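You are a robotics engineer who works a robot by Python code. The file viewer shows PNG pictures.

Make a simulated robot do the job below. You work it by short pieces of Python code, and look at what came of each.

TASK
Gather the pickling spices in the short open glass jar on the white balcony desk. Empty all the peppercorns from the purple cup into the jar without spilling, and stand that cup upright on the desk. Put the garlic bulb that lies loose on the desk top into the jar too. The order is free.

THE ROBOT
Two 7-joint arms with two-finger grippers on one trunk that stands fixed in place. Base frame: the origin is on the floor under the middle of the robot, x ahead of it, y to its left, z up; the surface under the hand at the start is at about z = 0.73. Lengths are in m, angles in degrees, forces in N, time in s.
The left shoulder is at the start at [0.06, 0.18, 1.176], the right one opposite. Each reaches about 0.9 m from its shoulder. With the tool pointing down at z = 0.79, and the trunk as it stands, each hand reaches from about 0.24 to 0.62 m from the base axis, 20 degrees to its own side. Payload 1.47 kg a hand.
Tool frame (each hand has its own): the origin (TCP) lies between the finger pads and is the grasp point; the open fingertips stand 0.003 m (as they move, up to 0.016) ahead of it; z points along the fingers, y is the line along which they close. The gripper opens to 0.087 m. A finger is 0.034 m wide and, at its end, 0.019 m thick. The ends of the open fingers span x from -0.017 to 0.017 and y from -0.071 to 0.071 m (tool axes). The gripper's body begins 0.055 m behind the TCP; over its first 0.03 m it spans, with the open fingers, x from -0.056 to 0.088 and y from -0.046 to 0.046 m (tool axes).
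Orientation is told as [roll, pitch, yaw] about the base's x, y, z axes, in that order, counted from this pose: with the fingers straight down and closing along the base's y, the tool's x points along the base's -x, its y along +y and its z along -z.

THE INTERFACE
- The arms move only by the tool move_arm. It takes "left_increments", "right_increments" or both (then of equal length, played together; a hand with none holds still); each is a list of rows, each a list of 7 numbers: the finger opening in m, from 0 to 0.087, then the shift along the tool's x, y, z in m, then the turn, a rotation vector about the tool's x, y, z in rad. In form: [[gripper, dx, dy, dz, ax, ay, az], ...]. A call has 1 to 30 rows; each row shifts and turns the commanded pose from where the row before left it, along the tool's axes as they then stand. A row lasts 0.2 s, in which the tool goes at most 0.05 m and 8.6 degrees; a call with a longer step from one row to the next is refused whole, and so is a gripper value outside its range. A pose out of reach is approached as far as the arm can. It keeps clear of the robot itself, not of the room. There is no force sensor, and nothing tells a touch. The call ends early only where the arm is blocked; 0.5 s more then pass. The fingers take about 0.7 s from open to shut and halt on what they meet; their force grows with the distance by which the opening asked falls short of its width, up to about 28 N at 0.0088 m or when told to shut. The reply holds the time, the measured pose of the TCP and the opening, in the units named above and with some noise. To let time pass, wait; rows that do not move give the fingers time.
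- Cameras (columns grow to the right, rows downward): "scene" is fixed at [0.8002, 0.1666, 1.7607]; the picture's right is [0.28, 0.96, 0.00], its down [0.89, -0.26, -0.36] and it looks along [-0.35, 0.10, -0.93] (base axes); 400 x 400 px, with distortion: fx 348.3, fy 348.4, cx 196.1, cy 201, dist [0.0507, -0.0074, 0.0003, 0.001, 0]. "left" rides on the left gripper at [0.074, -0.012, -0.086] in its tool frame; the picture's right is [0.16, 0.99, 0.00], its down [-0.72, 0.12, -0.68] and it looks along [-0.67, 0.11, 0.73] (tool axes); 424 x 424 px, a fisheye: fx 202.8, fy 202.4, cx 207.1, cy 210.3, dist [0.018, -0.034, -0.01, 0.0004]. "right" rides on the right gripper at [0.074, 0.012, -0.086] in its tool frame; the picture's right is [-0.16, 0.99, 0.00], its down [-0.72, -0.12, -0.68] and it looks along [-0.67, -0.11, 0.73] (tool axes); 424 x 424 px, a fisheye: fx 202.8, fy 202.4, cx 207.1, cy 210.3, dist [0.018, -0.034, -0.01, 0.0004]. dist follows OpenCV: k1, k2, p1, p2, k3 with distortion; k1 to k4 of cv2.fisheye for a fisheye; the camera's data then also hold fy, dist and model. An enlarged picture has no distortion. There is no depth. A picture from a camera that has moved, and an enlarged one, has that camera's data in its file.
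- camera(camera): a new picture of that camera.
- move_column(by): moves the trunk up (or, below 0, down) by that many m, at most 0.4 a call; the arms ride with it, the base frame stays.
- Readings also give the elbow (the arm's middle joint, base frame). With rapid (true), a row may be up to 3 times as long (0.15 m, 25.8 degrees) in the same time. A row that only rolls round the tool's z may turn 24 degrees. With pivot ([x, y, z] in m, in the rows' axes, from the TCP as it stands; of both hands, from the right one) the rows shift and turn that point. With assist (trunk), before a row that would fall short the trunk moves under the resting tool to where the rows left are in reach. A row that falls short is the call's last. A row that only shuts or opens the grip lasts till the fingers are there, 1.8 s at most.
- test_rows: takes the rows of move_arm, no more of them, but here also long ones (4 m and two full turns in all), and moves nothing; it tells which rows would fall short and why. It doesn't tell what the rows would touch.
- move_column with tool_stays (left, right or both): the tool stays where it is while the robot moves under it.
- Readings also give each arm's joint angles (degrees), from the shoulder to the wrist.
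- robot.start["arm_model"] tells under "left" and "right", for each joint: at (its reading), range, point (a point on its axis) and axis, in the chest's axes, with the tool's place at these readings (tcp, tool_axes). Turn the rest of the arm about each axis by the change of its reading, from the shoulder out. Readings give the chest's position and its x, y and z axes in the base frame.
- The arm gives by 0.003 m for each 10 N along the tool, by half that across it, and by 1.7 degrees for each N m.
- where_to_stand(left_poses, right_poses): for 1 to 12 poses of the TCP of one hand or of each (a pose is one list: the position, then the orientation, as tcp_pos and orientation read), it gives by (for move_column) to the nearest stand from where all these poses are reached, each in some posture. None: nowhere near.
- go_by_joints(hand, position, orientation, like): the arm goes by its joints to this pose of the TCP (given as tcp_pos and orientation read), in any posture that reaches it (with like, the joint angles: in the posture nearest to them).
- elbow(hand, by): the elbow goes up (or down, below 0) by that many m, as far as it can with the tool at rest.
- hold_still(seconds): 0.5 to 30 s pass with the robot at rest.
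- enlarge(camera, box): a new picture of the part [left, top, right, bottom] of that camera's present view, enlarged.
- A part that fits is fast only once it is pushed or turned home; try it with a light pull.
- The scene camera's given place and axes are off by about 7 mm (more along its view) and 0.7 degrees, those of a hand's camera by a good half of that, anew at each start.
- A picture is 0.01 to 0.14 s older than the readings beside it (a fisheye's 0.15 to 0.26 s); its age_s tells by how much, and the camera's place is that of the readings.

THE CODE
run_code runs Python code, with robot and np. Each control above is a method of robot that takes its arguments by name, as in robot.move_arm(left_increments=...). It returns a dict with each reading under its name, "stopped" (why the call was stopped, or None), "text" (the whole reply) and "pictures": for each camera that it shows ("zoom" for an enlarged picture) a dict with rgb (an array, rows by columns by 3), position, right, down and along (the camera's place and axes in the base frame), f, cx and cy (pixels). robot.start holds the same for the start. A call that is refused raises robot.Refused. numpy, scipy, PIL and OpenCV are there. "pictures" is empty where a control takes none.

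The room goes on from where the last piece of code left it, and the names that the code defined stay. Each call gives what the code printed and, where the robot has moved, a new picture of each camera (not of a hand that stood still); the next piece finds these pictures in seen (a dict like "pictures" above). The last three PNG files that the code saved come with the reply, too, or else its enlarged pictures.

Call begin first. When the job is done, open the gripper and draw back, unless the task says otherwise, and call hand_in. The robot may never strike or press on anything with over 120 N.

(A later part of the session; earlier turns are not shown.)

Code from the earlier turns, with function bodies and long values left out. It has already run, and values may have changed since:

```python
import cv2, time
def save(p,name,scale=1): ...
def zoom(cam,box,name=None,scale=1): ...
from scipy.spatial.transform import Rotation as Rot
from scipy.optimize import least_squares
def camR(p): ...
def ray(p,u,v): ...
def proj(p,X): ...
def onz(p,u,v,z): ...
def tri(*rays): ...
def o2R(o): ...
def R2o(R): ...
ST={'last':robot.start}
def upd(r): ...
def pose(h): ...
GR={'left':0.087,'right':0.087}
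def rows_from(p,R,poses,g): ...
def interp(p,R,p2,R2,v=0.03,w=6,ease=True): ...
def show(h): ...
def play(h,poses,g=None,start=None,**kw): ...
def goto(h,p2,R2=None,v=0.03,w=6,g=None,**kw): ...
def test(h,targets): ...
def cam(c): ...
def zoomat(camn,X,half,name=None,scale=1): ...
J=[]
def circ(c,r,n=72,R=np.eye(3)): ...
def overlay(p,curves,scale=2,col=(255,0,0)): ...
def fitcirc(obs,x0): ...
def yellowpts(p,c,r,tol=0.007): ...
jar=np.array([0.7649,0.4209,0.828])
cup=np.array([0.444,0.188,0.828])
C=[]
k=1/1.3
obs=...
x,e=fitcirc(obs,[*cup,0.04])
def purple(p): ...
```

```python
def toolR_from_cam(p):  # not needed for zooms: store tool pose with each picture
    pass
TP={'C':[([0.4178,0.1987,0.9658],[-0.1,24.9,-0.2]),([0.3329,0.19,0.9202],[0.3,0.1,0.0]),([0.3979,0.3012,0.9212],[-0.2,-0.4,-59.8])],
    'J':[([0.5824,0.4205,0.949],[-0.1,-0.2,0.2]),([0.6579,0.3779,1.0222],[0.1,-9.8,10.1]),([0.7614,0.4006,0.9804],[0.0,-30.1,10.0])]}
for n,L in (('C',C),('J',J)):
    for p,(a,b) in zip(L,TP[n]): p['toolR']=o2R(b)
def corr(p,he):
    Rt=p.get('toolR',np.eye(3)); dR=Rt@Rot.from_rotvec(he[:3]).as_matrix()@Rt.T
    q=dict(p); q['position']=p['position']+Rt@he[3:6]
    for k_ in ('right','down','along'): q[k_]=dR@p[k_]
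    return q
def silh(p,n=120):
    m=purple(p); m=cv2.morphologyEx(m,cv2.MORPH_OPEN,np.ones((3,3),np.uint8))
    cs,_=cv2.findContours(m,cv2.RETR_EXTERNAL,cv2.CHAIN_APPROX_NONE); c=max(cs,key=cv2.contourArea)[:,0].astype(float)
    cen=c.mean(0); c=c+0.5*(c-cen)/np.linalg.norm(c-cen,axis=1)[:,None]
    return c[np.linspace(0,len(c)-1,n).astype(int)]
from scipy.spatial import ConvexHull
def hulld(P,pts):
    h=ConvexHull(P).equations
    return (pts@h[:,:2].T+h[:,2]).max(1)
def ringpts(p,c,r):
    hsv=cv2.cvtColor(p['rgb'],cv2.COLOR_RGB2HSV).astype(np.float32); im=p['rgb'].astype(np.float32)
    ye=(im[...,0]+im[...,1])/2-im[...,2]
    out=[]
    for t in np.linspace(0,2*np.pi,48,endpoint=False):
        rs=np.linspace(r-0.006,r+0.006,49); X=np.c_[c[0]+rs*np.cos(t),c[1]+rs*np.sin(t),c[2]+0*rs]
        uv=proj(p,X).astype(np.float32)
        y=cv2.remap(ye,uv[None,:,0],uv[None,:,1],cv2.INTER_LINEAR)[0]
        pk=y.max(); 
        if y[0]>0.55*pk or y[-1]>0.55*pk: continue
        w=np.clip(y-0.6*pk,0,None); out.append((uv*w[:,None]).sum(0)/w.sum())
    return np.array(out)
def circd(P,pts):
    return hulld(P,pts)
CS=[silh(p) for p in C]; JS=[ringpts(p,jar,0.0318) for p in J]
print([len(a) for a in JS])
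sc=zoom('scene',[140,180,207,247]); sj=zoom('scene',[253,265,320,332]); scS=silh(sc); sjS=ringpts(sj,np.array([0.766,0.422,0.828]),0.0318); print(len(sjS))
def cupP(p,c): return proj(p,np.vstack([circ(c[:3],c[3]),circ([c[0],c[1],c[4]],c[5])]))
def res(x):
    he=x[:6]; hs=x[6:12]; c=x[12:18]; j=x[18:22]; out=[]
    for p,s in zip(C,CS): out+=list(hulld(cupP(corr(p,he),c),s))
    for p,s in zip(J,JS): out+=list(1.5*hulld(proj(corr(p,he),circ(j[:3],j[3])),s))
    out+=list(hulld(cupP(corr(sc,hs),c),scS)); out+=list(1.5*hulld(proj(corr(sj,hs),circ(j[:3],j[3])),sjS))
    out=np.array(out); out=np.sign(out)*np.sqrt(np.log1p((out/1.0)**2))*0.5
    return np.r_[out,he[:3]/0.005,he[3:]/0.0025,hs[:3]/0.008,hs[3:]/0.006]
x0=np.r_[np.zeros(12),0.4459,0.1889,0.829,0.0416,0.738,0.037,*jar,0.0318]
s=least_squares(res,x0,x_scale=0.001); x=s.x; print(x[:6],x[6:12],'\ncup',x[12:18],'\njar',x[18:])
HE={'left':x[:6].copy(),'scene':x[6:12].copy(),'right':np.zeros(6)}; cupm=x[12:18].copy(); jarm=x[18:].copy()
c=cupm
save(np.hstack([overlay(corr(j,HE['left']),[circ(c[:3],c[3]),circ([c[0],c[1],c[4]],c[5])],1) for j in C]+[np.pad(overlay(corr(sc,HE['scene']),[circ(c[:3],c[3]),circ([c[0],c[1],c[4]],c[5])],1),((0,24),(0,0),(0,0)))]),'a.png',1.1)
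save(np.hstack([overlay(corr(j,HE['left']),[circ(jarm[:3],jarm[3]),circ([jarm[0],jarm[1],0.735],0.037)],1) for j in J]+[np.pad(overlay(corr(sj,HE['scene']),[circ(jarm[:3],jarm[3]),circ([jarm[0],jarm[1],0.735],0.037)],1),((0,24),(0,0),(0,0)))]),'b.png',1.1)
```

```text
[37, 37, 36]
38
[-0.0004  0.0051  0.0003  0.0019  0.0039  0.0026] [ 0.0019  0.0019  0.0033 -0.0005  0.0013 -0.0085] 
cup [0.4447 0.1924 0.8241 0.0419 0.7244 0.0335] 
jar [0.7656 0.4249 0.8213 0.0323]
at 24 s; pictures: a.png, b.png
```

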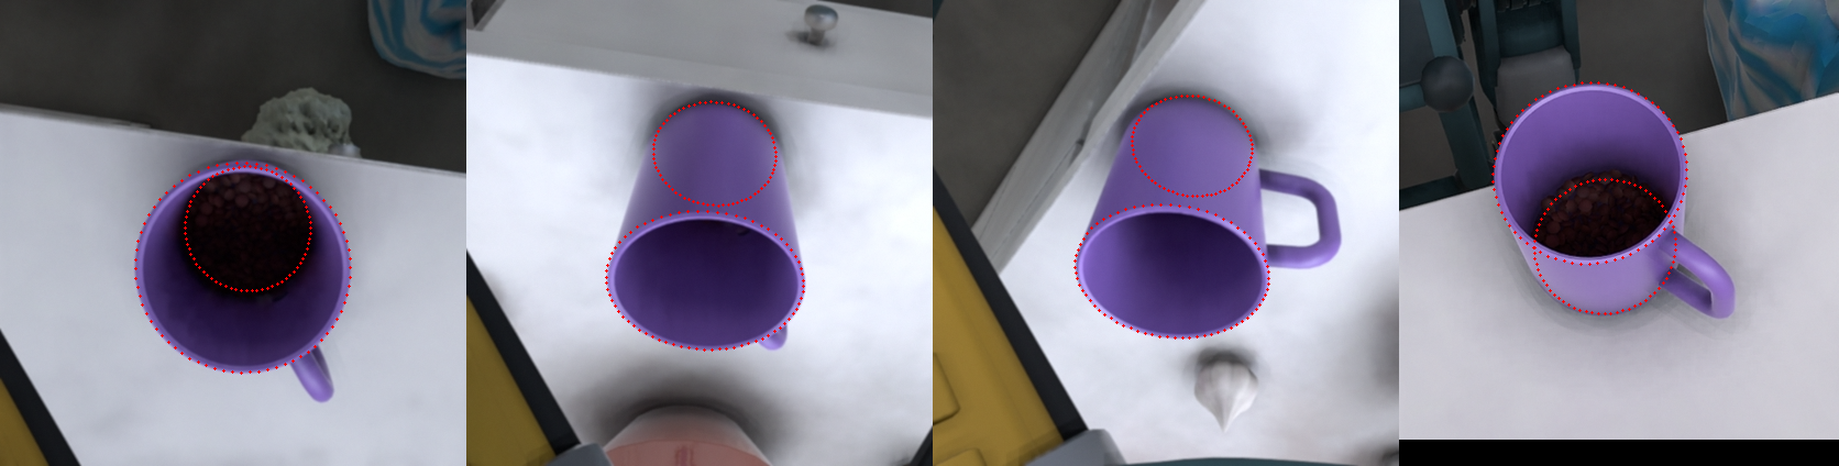

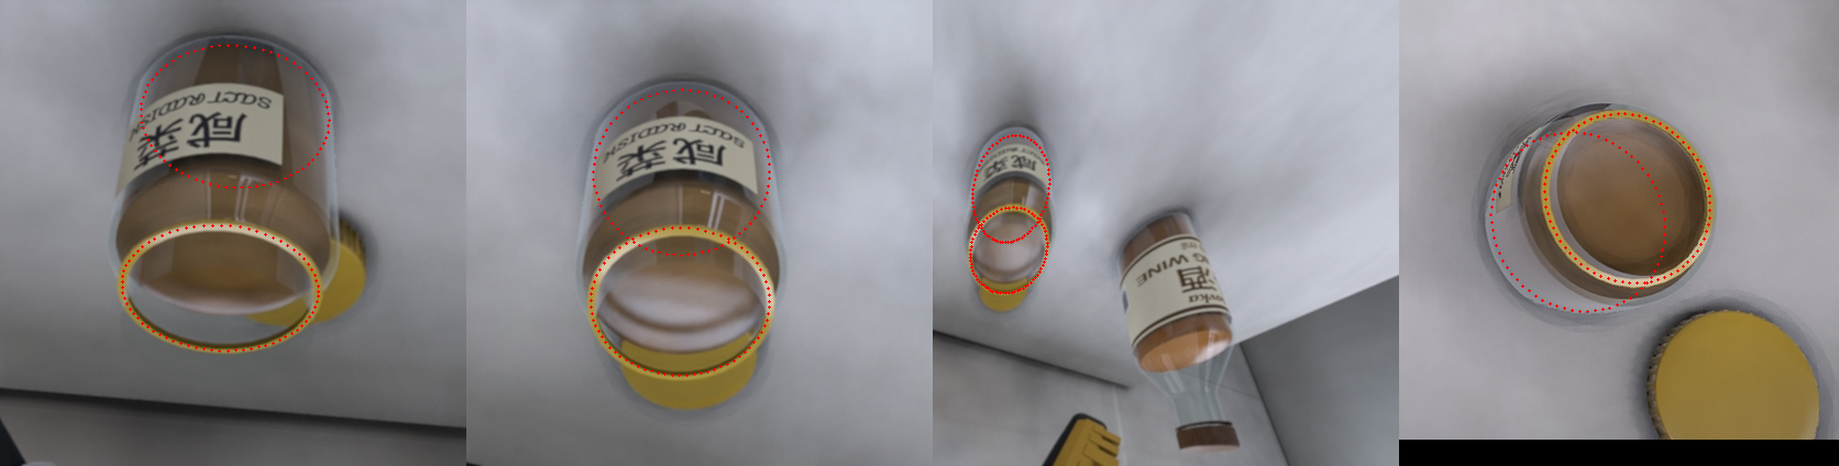

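```python
def toolcam(p,h):
    P,R=pose(h); q=dict(p); q['toolR']=R; q=corr(q,HE[h])
    q['position']=R.T@(q['position']-P)
    for k_ in ('right','down','along'): q[k_]=R.T@q[k_]
    return q
p=cam('left'); q=toolcam(p,'left')
def onx(p,u,v,x):
    o,d=ray(p,u,v); return o+d*(x-o[0])/d[0]
for uv in [(98,175),(125,225),(150,272),(305,200),(282,240),(258,278),(62,190),(335,222),(82,298),(320,310),(205,282)]:
    print(uv,onx(q,*uv,0.017),onx(q,*uv,0.0))
save(p,'a.png',2.2)
a=zoom('scene',[170,110,250,190]); b=zoom('scene',[0,160,90,250]); 
save(np.hstack([a['rgb'],b['rgb']]),'b.png',1.6)
```

```text
(98, 175) [ 0.017  -0.0547 -0.0024] [ 0.     -0.0687  0.0213]
(125, 225) [ 0.017  -0.0294 -0.0334] [ 0.     -0.036  -0.0187]
(150, 272) [ 0.017 -0.016 -0.052] [ 0.     -0.0187 -0.0427]
(305, 200) [ 0.017  0.059 -0.001] [0.     0.0782 0.0232]
(282, 240) [ 0.017   0.0344 -0.0325] [ 0.      0.0464 -0.0175]
(258, 278) [ 0.017   0.0203 -0.051 ] [ 0.      0.0281 -0.0414]
(62, 190) [ 0.017  -0.0694 -0.0173] [ 0.     -0.0877  0.0021]
(335, 222) [ 0.017   0.074  -0.0167] [-0.      0.0976  0.0029]
(82, 298) [ 0.017  -0.0358 -0.0656] [ 0.     -0.0443 -0.0603]
(320, 310) [ 0.017   0.0431 -0.0649] [ 0.      0.0576 -0.0593]
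(205, 282) [ 0.017   0.0019 -0.0535] [ 0.      0.0044 -0.0447]
at 24 s; pictures: a.png, b.png
```

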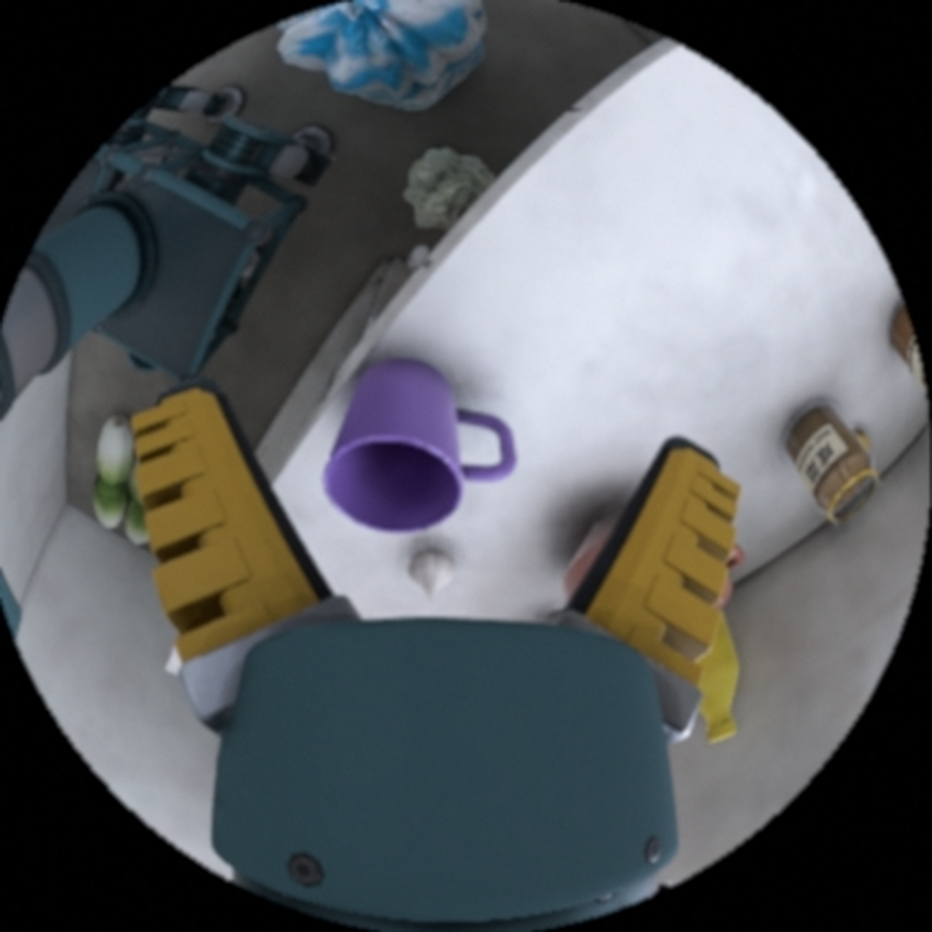

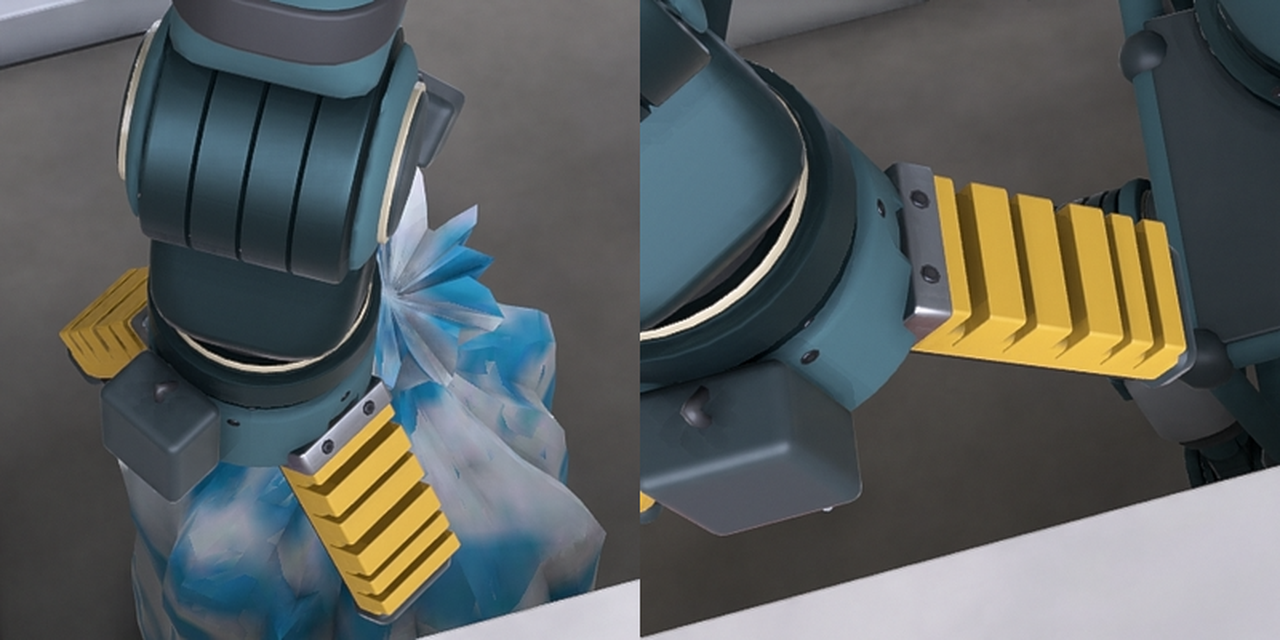

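```python
def grip(h,g,n=1):
    GR[h]=g
    r=upd(robot.move_arm(**{h+'_increments':[[g,0,0,0,0,0,0]]*n})); return r
def zc(h,box=None,X=None,half=60):
    p=zoom(h,box) if box is not None else zoomat(h,X,half)
    if h!='scene': p['toolR']=pose(h)[1]; p['toolP']=pose(h)[0]
    return p
H0=zc('left',[165,165,250,250])
c=cupm; az=np.radians(34.5); e=np.array([np.cos(az),np.sin(az),0]); nrm=np.array([-e[1],e[0],0])
q=corr(H0,HE['left'])
# rectified picture of the handle plane: radial 0.02..0.09, z 0.73..0.84
def rectify(q,O,a,b,ar,br,n=8000):
    A,B=np.meshgrid(np.arange(ar[0],ar[1],1/n),np.arange(br[1],br[0],-1/n))
    X=O+A.reshape(-1,1)*a+B.reshape(-1,1)*b
    uv=proj(q,X).astype(np.float32)
    im=cv2.remap(q['rgb'],uv[:,0].reshape(A.shape),uv[:,1].reshape(A.shape),cv2.INTER_CUBIC)
    for t in np.arange(np.ceil(ar[0]*100)/100,ar[1],0.01):
        u=int((t-ar[0])*n); cv2.line(im,(u,0),(u,im.shape[0]),(0,200,0),1); cv2.putText(im,'%.2f'%t,(u+2,12),0,0.4,(255,0,0),1)
    for t in np.arange(np.ceil(br[0]*100)/100,br[1],0.01):
        v=int((br[1]-t)*n); cv2.line(im,(0,v),(im.shape[1],v),(0,200,0),1); cv2.putText(im,'%.2f'%t,(2,v-2),0,0.4,(255,0,0),1)
    return im
save(rectify(q,np.array([c[0],c[1],0]),e,np.array([0,0,1.]),(0.02,0.095),(0.73,0.83)),'a.png')
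ims=[]
F={}
for g in (0.04,0.01,0.0):
    grip('left',g,5); p=cam('left'); p['toolR']=pose('left')[1]; F[g]=p; print(ST['last']['left_opening'])
    ims.append(rectify(toolcam(p,'left'),np.array([0.017,0,0]),np.array([0,1.,0]),np.array([0,0,1.]),(-0.05,0.05),(-0.06,0.03),5000))
save(np.hstack(ims),'b.png')
save(C[0]['rgb'][130:300,140:310].astype(float).__pow__(0.6).__mul__(255/160**0.6).clip(0,255).astype(np.uint8),'c.png',4)
```

```text
0.0416
0.0117
0.0
at 29 s; pictures: scene, left, a.png, b.png, c.png
```

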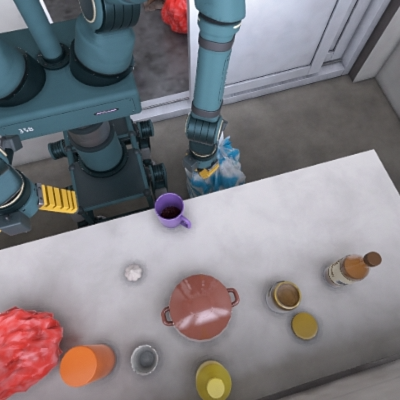

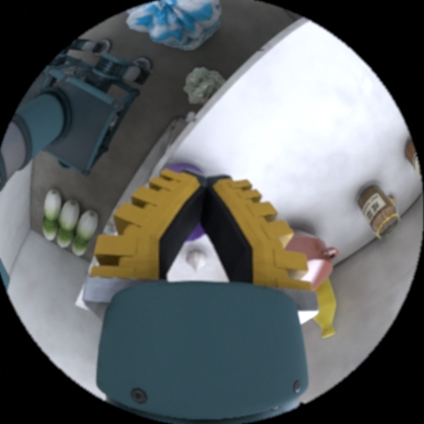

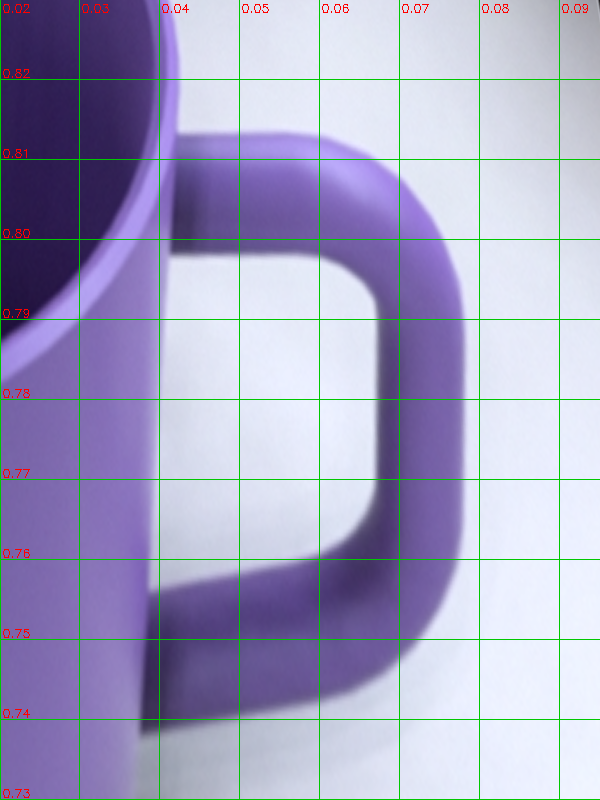

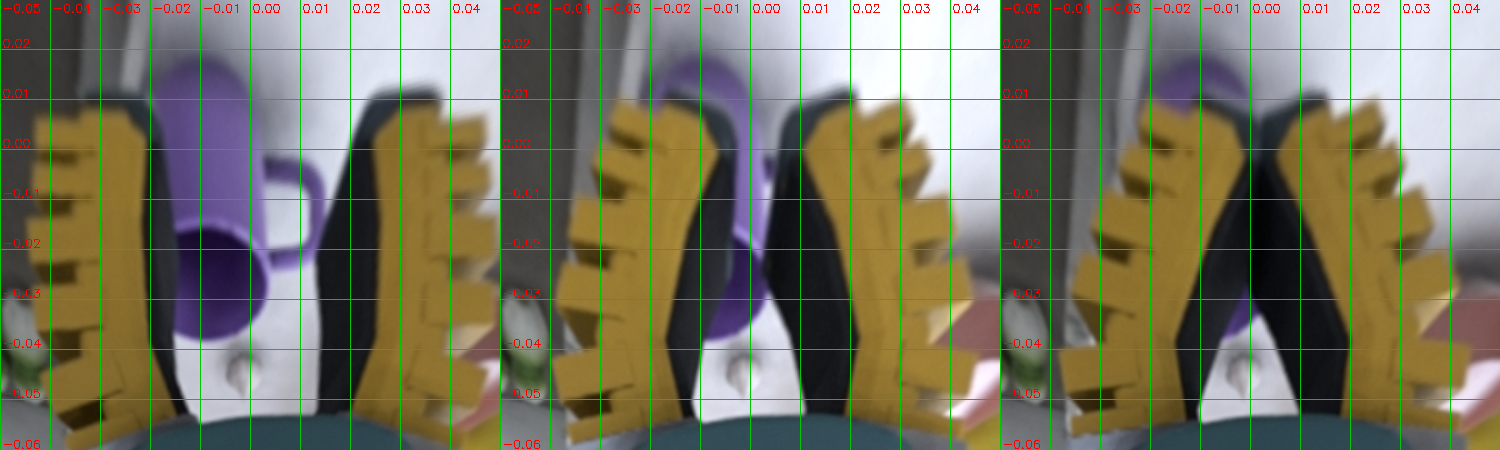

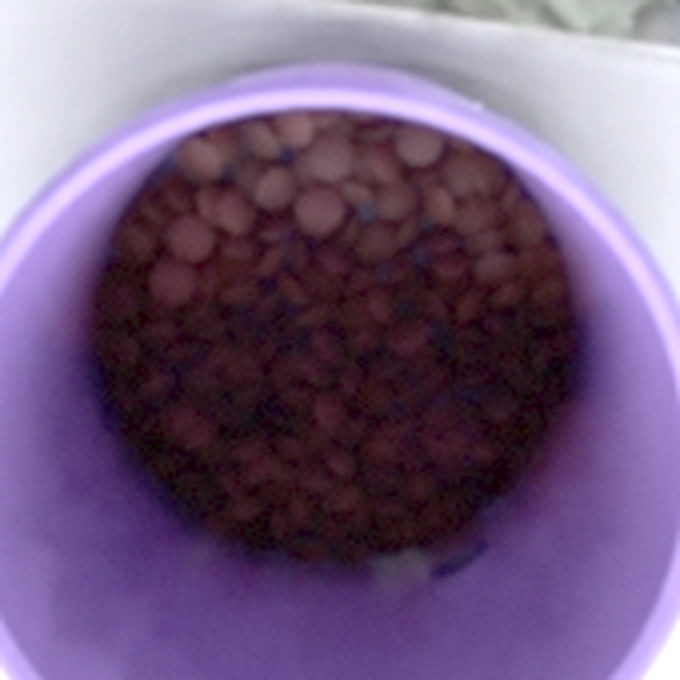

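```python
AM=robot.start['arm_model']
def fk(h,q,chz=1.1765):
    m=AM[h]; R=np.eye(3); t=np.zeros(3); pts=[]
    for i in range(7):
        a=np.array(m['axis'][i]); a=a/np.linalg.norm(a); P=np.array(m['point'][i])
        pts.append(R@P+t)
        Ri=Rot.from_rotvec(a*np.radians(q[i]-m['at'][i])).as_matrix()
        t=t+R@(P-Ri@P); R=R@Ri
    ch=np.array([0.0304,0,chz])
    return R@np.array(m['tcp'])+t+ch, R@np.array(m['tool_axes']).T, np.array(pts)+ch
q=list(ST['last']['left_joint angles']); print(fk('left',q)[0],pose('left')[0])
for q4 in (2,10,20,30,40,50):
    q[3]=q4; P=fk('left',q)[2]; print(q4,np.linalg.norm(P[5]-P[1]))
gam=10
Rg=o2R([0,gam,34.5]); cc=np.array([cupm[0],cupm[1],0])
Pg=cc+e*0.062+[0,0,0.799]
print(Pg,Rg[:,2])
lip_t=Rg.T@(cc-e*0.0405+[0,0,0.824]-Pg); print('lip in tool',lip_t)
jar=jarm[:3].copy()
def pourpose(th,psi,s,hgt,lat=0,lip=None):
    # psi: azimuth of tool's outward direction; pour goes toward the robot; s: lip offset beyond jar centre; hgt above rim
    R=o2R([0,gam-th,psi]); o=np.array([np.cos(np.radians(psi)),np.sin(np.radians(psi)),0]); l=np.array([-o[1],o[0],0])
    L=jar+o*s+l*lat+[0,0,hgt]
    return L-R@(lip_t if lip is None else lip),R
for th,s_,h_ in [(45,-0.02,0.03),(55,0,0.02),(65,0.01,0.015),(90,0.012,0.008),(120,0.012,0.006)]:
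    P,R=pourpose(th,19,s_,h_); W=P-0.1926*R[:,2]
    print(th,P,R2o(R),W,[round(np.linalg.norm(W-[0.0604,0.1797,z]),3) for z in (1.176,1.1,1.05,1.0)])
ps=[[*Pg,*R2o(Rg)]]+[[*pourpose(th,19,s_,h_)[0],0,gam-th,19] for th,s_,h_ in [(50,-0.01,0.025),(65,0.01,0.015),(90,0.012,0.008),(120,0.012,0.006)]]
print(robot.where_to_stand(left_poses=[list(map(float,p)) for p in ps])['text'])
```

```text
[0.399  0.3015 0.9235] [0.3977 0.3013 0.9212]
2 0.7012154008792228
10 0.7038886639708682
20 0.7024154628110405
30 0.6956049302527834
40 0.6835091512372232
50 0.6662206560823214
[0.4958 0.2276 0.799 ] [-0.1431 -0.0984 -0.9848]
lip in tool [ 0.1053 -0.     -0.0068]
45 [0.8319 0.4477 0.9061] [  0. -35.  19.] [0.7275 0.4118 1.0638] [np.float64(0.715), np.float64(0.707), np.float64(0.706), np.float64(0.709)]
55 [0.8406 0.4507 0.9109] [ -0. -45.  19.] [0.7118 0.4064 1.0471] [np.float64(0.702), np.float64(0.692), np.float64(0.69), np.float64(0.691)]
65 [0.8374 0.4496 0.9186] [  0. -55.  19.] [0.6883 0.3983 1.0291] [np.float64(0.681), np.float64(0.669), np.float64(0.665), np.float64(0.665)]
90 [0.8006 0.4369 0.9318] [ -0. -80.  19.] [0.6212 0.3752 0.9652] [np.float64(0.63), np.float64(0.609), np.float64(0.6), np.float64(0.595)]
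120 [0.749  0.4192 0.9285] [-180.  -70. -161.] [0.5778 0.3602 0.8627] [np.float64(0.631), np.float64(0.597), np.float64(0.579), np.float64(0.565)]
by: None
at 29 s; pictures: scene
```

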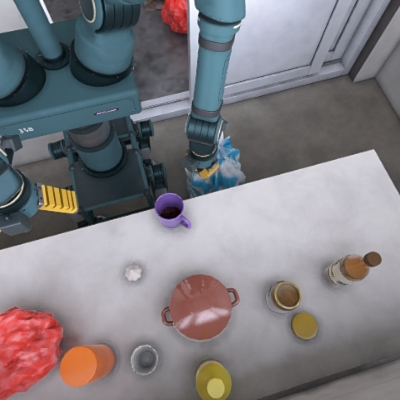

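```python
def wts(P,R): 
    return robot.where_to_stand(left_poses=[[*map(float,P),*map(float,R2o(R))]])['text'].replace('\n',' ')
print('grasp',wts(Pg,Rg))
for th,s_,h_ in [(45,-0.04,0.03),(50,-0.02,0.025),(55,-0.01,0.02),(55,0,0.02),(60,0.005,0.02),(65,0.01,0.015),(75,0.012,0.012),(90,0.012,0.008),(105,0.012,0.008),(120,0.012,0.006)]:
    print(th,s_,wts(*pourpose(th,19,s_,h_)))
```

```text
grasp by: 0.0
45 -0.04 by: None
50 -0.02 by: None
55 -0.01 by: None
55 0 by: None
60 0.005 by: None
65 0.01 by: -0.1
75 0.012 by: -0.1
90 0.012 by: -0.1
105 0.012 by: -0.1
120 0.012 by: -0.1
at 29 s; pictures: scene
```

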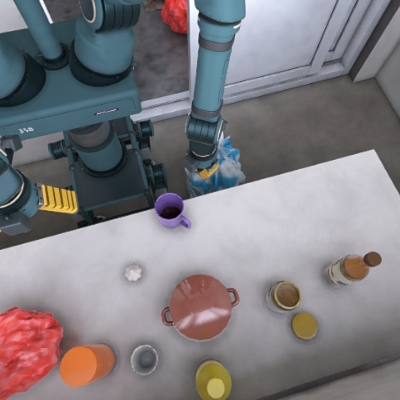

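```python
goto('left',[0.47,0.30,1.08],[0,0,10],g=0.035)
r=upd(robot.move_column(by=-0.11)); show('left'); show('right')
goto('left',[0.50,0.26,0.95],Rg)
path=[(Pg+[0,0,0.06],Rg),(Pg,Rg),(Pg+[0,0,0.1],Rg),(np.array([0.62,0.36,0.93]),o2R([0,-15,19]))]+[pourpose(th,19,s_,h_) for th,s_,h_ in [(58,-0.06,0.075),(60,-0.01,0.075),(60,-0.01,0.03),(60,0.005,0.02),(65,0.012,0.015),(75,0.012,0.012),(90,0.012,0.008),(105,0.012,0.008),(125,0.012,0.006)]]
test('left',path)
test('left',path[:6]+[pourpose(55,19,0.0,0.03)])
test('left',path[:6]+[pourpose(50,19,0.0,0.03)])
```

```text
t 32.3 left [0.4721, 0.2998, 1.081] [0.0, -0.2, 10.1] open 0.0363 q [7.4, 17.9, -4.2, 115.2, -26.0, 45.8, 16.9] elbow [0.2092, 0.3153, 1.4821] chest 1.1756 stopped None
t 34.2 left [0.4697, 0.3006, 0.9703] [0.0, -0.3, 10.0] open 0.0363 q [9.2, 18.0, -2.1, 115.3, -27.0, 45.9, 17.5] elbow [0.2105, 0.3165, 1.3712] chest 1.0663 stopped None
t 34.2 right [0.5296, -0.0441, 1.0685] [0.1, -0.1, 0.0] open 0.0869 q [-20.4, 29.5, 2.7, 95.7, -21.9, 64.6, 34.0] elbow [0.257, -0.2082, 1.373] chest 1.0663 stopped None
t 35.9 left [0.5008, 0.2601, 0.9479] [0.2, 10.1, 34.4] open 0.0363 q [5.3, 28.0, -3.8, 105.4, -16.8, 54.2, 38.0] elbow [0.2656, 0.3031, 1.345] chest 1.0662 stopped None
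every row is in reach
every row is in reach
left hand would fall short: row 7 (row 7: the arm is stretched; short by 0.007 m and 1.0 degrees; no clear posture reaches the last pose from here; with assist the robot looks for a place from which the rows are in reach)
at 36 s; pictures: scene, right, left
```

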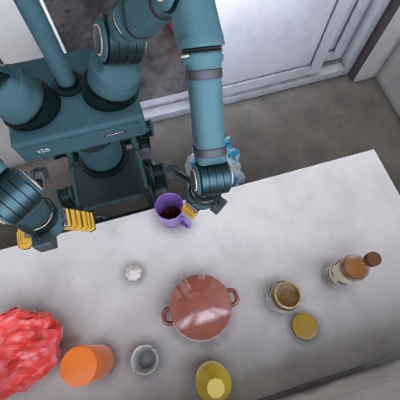

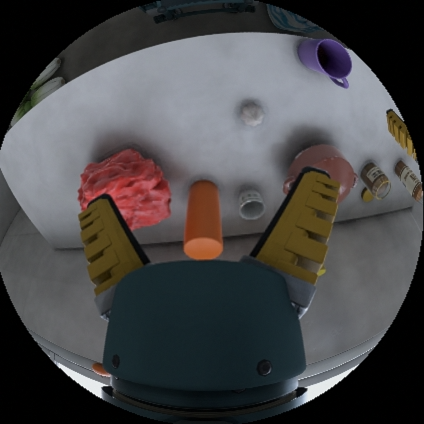

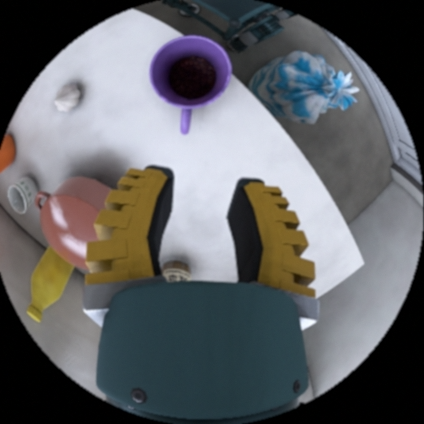

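```python
goto('left',Pg-Rg[:,2]*0.05,Rg,v=0.02)
test('right',[([0.55,0.0,0.92],[0,-25,85])])
goto('right',[0.55,0.0,0.92],[0,-25,85]); upd(robot.hold_still(seconds=0.6))
a=zc('right',X=np.array([0.47,0.21,0.86]),half=75); RA=a
p=cam('left'); p['toolR']=pose('left')[1]; L1=p
def handleP(c,az):
    e=np.array([np.cos(az),np.sin(az),0]); o=np.array([c[0],c[1],0])
    pts=[(r,0.8056) for r in np.linspace(0.042,0.058,5)]+[(0.058+0.0142*np.sin(t),0.7914+0.0142*np.cos(t)) for t in np.linspace(0,np.pi/2,6)]+[(0.0725,z) for z in np.linspace(0.79,0.765,5)]
    return np.array([o+e*r+[0,0,z] for r,z in pts])
c=cupm
save(overlay(corr(p,HE['left']),[circ(c[:3],c[3]),handleP(c,az)],2),'a.png')
save(overlay(a,[circ(c[:3],c[3]),handleP(c,az),pose('left')[0][None]],2),'b.png')
```

```text
t 37.7 left [0.503, 0.2313, 0.8489] [0.0, 10.1, 34.5] open 0.0363 q [5.0, 39.6, -5.4, 106.9, -18.3, 41.2, 41.2] elbow [0.3187, 0.2931, 1.2952] chest 1.0662 stopped None
every row is in reach
t 42.1 right [0.5494, -0.0011, 0.9185] [-0.2, -24.8, 84.9] open 0.0869 q [9.7, 45.6, 29.1, 103.5, -29.1, 35.0, -50.3] elbow [0.3417, -0.2871, 1.2713] chest 1.0662 stopped None
at 43 s; pictures: scene, right, left, a.png, b.png
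```

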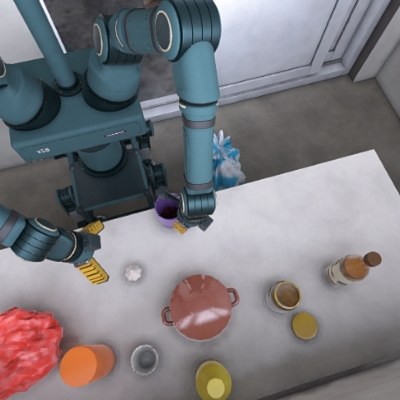

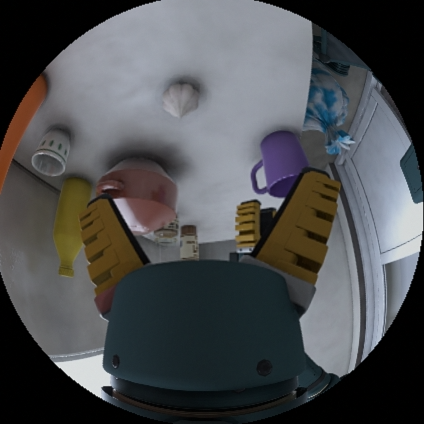

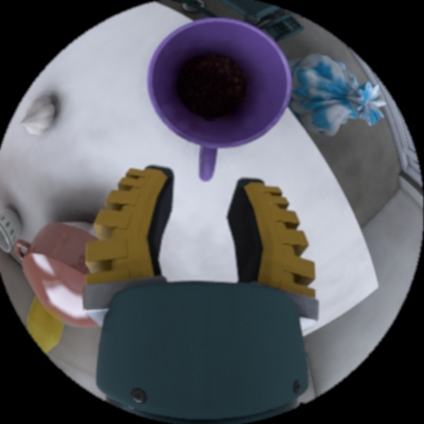

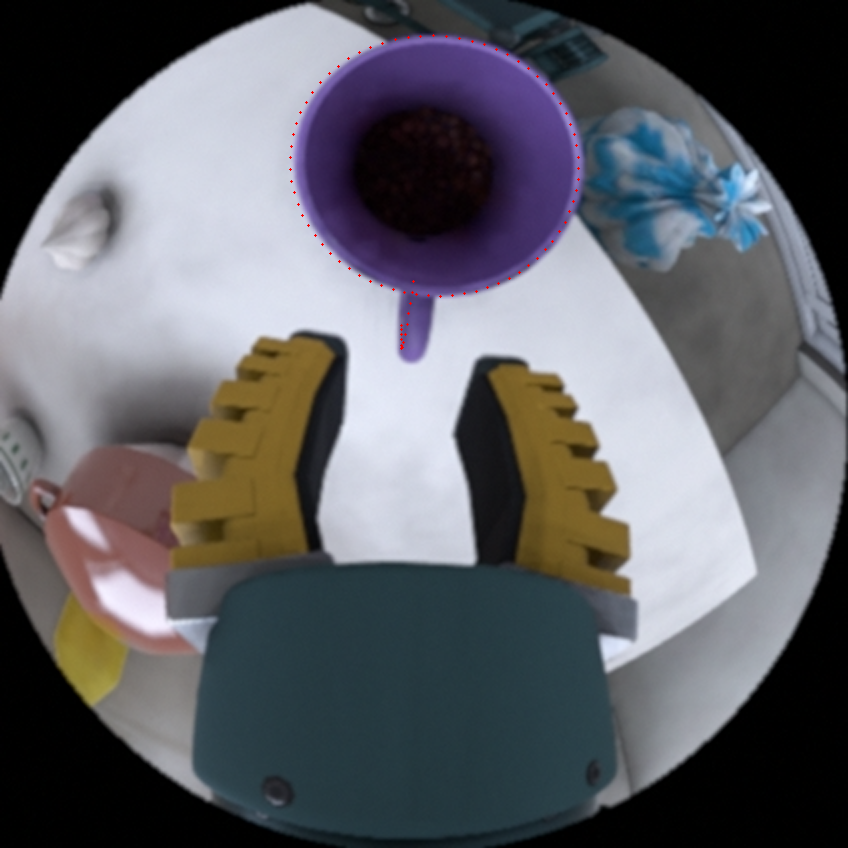

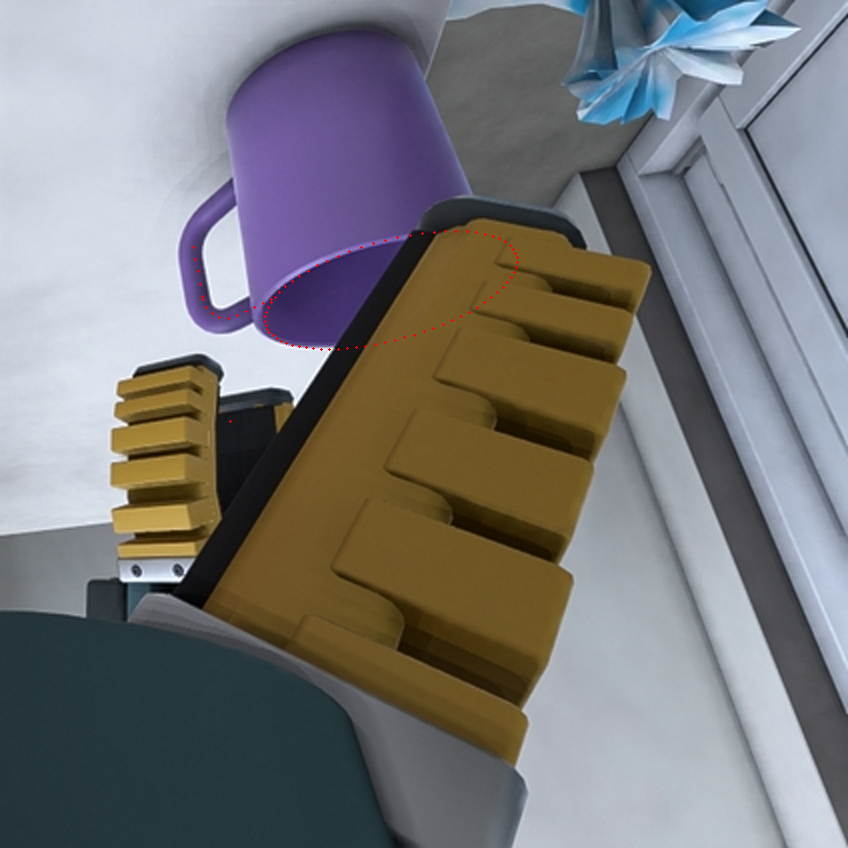

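```python
q=corr(L1,HE['left'])
# refit cup centre from rim in this view
m=purple(L1)
for v in (152,158,164,170):
    us=np.nonzero(m[v,190:230])[0]+190; X=onz(q,us.mean(),v,0.807); d=X[:2]-cupm[:2]
    print(v,len(us),X,np.hypot(*d),np.degrees(np.arctan2(d[1],d[0])))
obs=[(q,np.array([(294,160),(582,165),(437,35),(437,296)])/2-0.25)]
for z in (0.824,): 
    def f(x): return [np.hypot(*(onz(q,u,v,z)[:2]-x[:2]))-x[2] for u,v in obs[0][1]]
    print(least_squares(f,[0.44,0.19,0.04]).x)
az2=np.radians(36.3); e2=np.array([np.cos(az2),np.sin(az2),0])
save(rectify(corr(H0,HE['left']),np.array([c[0],c[1],0]),e2,np.array([0,0,1.]),(0.02,0.095),(0.73,0.83)),'a.png')
goto('right',[0.55,0.01,0.90],[0,-45,105]); upd(robot.hold_still(seconds=0.6))
a=zc('right',X=np.array([0.47,0.21,0.85]),half=75); RB=a
save(overlay(a,[circ(c[:3],c[3]),handleP(c,az2),pose('left')[0][None]],2)[::-1,::-1],'b.png')
```

```text
152 16 [0.4848 0.2223 0.807 ] 0.05000155472659266 36.693648985332615
158 16 [0.4881 0.2254 0.807 ] 0.0544212447088084 37.233534023842076
164 15 [0.4916 0.2282 0.807 ] 0.0589645071450426 37.35557766032719
170 13 [0.4955 0.2309 0.807 ] 0.06363958602354011 37.136779782421364
[0.4438 0.1933 0.042 ]
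t 44.5 right [0.5504, 0.0093, 0.9015] [-0.3, -45.3, 105.1] open 0.0869 q [26.9, 61.9, 47.5, 94.8, -22.4, 46.5, -81.7] elbow [0.3692, -0.348, 1.1612] chest 1.0662 stopped None
at 45 s; pictures: scene, right, a.png, b.png
```

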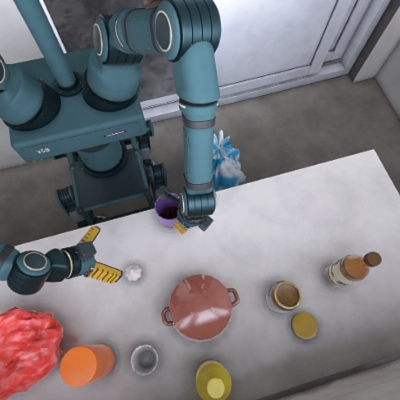

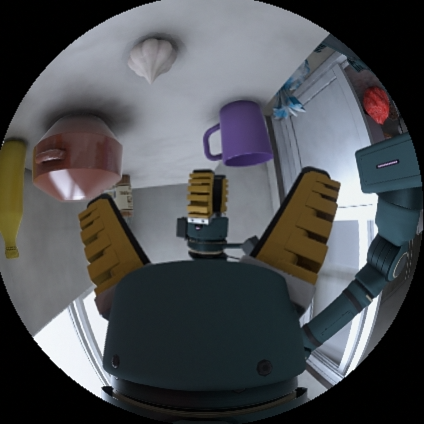

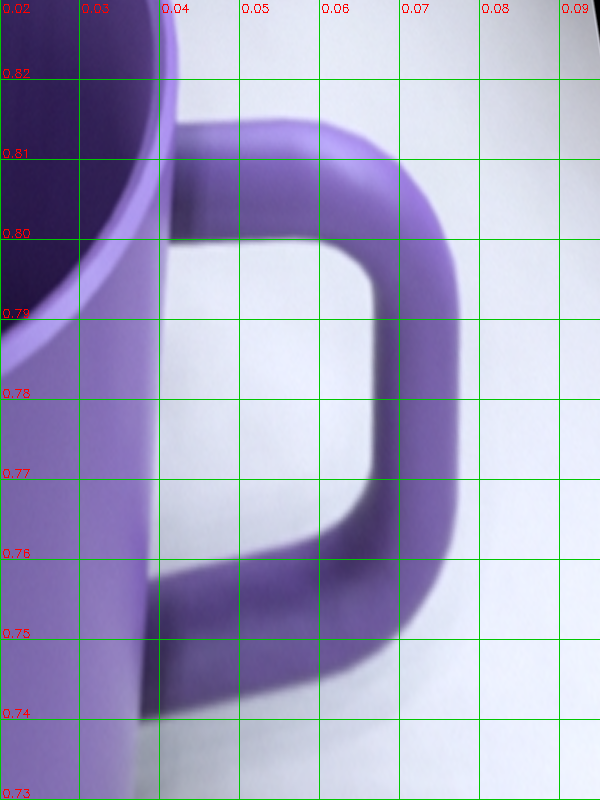

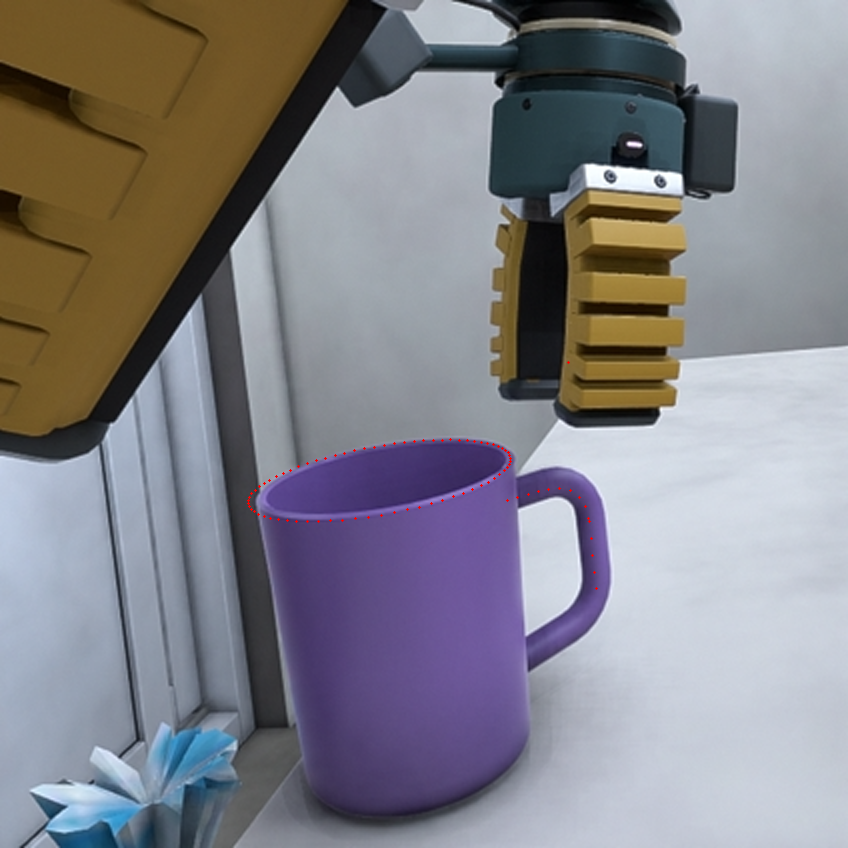

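```python
az=np.radians(36.6); e=np.array([np.cos(az),np.sin(az),0]); cc=np.array([0.4443,0.1928,0])
Rg=o2R([0,gam,36.6]); Pg=cc+e*0.0618+[0,0,0.803]
goto('left',Pg-Rg[:,2]*0.03,Rg,v=0.01)
goto('left',Pg,Rg,v=0.008); upd(robot.hold_still(seconds=0.6)); show('left'); print(Pg)
a=zc('right',X=np.array([0.48,0.215,0.81]),half=50)
save(a['rgb'][::-1,::-1],'b.png',2)
p=cam('left'); 
save(rectify(toolcam(p,'left'),np.array([0.0,0,0]),np.array([0,1.,0]),np.array([1,0,0.]),(-0.04,0.04),(-0.04,0.04),8000),'a.png')
```

```text
t 46.0 left [0.499, 0.2337, 0.8338] [0.2, 10.2, 36.8] open 0.0363 q [5.4, 41.0, -6.3, 107.7, -17.9, 38.7, 42.6] elbow [0.3251, 0.2945, 1.2908] chest 1.0662 stopped None
t 47.5 left [0.4947, 0.229, 0.8005] [-0.2, 9.9, 36.8] open 0.0363 q [5.8, 44.6, -7.0, 108.2, -18.4, 33.9, 43.0] elbow [0.3404, 0.2909, 1.2752] chest 1.0662 stopped None
t 48.1 left [0.4945, 0.2291, 0.8008] [-0.2, 9.9, 36.8] open 0.0363 q [5.8, 44.5, -7.0, 108.2, -18.4, 33.9, 43.0] elbow [0.3404, 0.2909, 1.2752] chest 1.0662 stopped None
[0.4939 0.2296 0.803 ]
at 48 s; pictures: scene, left, b.png, a.png
```

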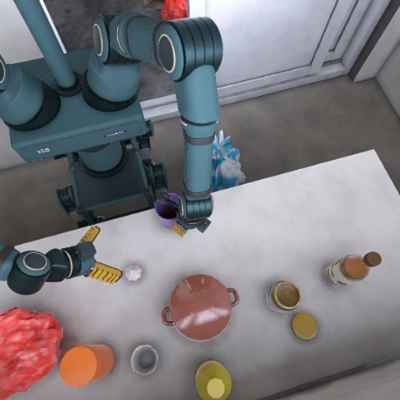

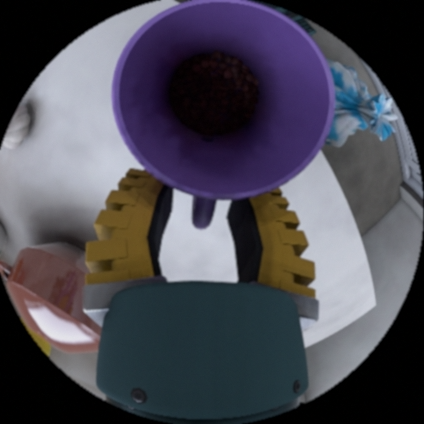

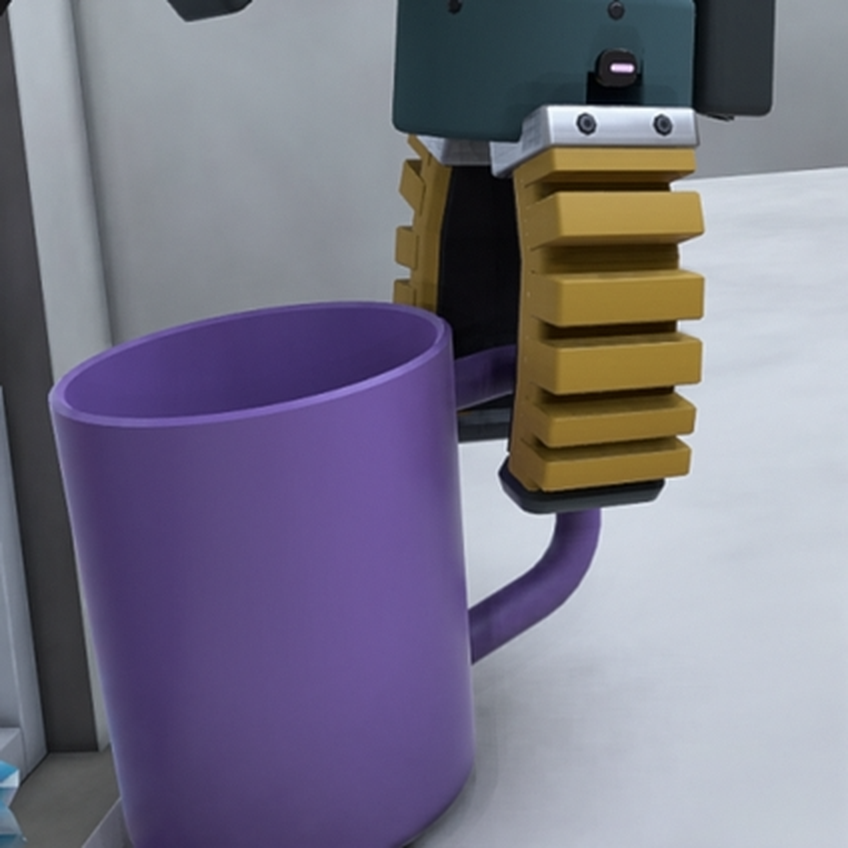

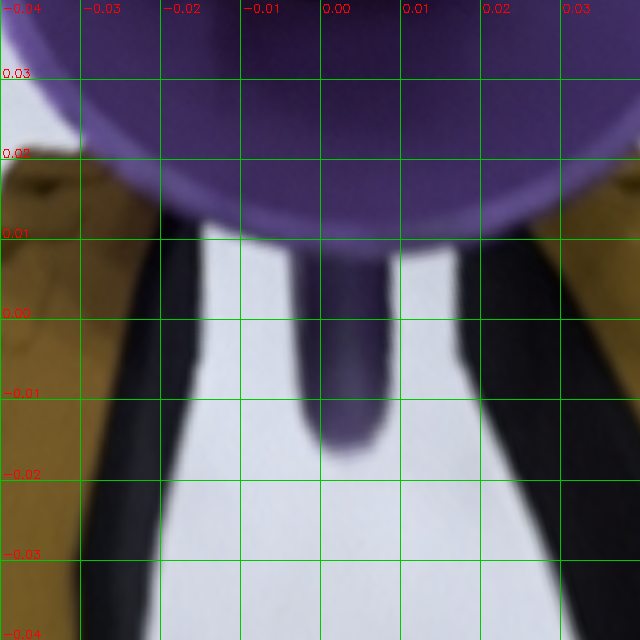

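```python
def settle(t=0.6): return upd(robot.hold_still(seconds=t))
P,R=pose('left')
goto('left',P+R[:,1]*0.0015+[0,0,0.002]-e*0.0005,Rg); settle(); show('left')
grip('left',0.02,3); grip('left',0.012,3); show('left'); grip('left',0.0,5); settle(); show('left')
Pgrasp,Rgrasp=pose('left')
G0=cam('left'); G0['toolR']=Rgrasp; G0t=toolcam(G0,'left')
a=zc('right',X=np.array([0.47,0.21,0.79]),half=55)
goto('left',Pgrasp+[0,0,0.015],Rgrasp,v=0.005); settle(1.0); show('left')
b=zc('right',X=np.array([0.47,0.21,0.79]),half=55)
G1=cam('left')
save(np.hstack([a['rgb'][::-1,::-1],b['rgb'][::-1,::-1]]),'a.png',1.6)
save(np.hstack([G0['rgb'],G1['rgb']]),'b.png',1.6)
```

```text
t 48.8 left [0.4926, 0.2304, 0.8043] [0.2, 10.2, 36.3] open 0.0363 q [5.6, 44.2, -7.0, 108.3, -18.5, 34.8, 42.7] elbow [0.3412, 0.295, 1.2754] chest 1.0662 stopped None
t 49.4 left [0.4924, 0.2306, 0.8043] [0.2, 10.2, 36.3] open 0.0363 q [5.7, 44.2, -7.0, 108.3, -18.6, 34.7, 42.7] elbow [0.3384, 0.2891, 1.2776] chest 1.0662 stopped None
t 51.6 left [0.4924, 0.2306, 0.8043] [0.2, 10.2, 36.3] open 0.014 q [5.7, 44.2, -7.0, 108.3, -18.6, 34.7, 42.7] elbow [0.3384, 0.2891, 1.2776] chest 1.0662 stopped None
t 53.8 left [0.4939, 0.2301, 0.8051] [0.2, 10.2, 36.3] open 0.0041 q [5.7, 44.1, -6.9, 108.2, -18.5, 34.9, 42.7] elbow [0.3371, 0.2906, 1.2766] chest 1.0662 stopped None
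t 55.1 left [0.4932, 0.2299, 0.8201] [0.2, 10.1, 36.3] open 0.0011 q [5.2, 42.3, -6.9, 108.7, -18.3, 36.3, 42.6] elbow [0.3303, 0.2882, 1.2846] chest 1.0662 stopped None
t 56.1 left [0.4932, 0.2298, 0.8199] [0.2, 10.1, 36.3] open 0.0011 q [5.2, 42.3, -6.9, 108.7, -18.3, 36.3, 42.6] elbow [0.3309, 0.2894, 1.2852] chest 1.0662 stopped None
at 56 s; pictures: scene, left, a.png, b.png
```

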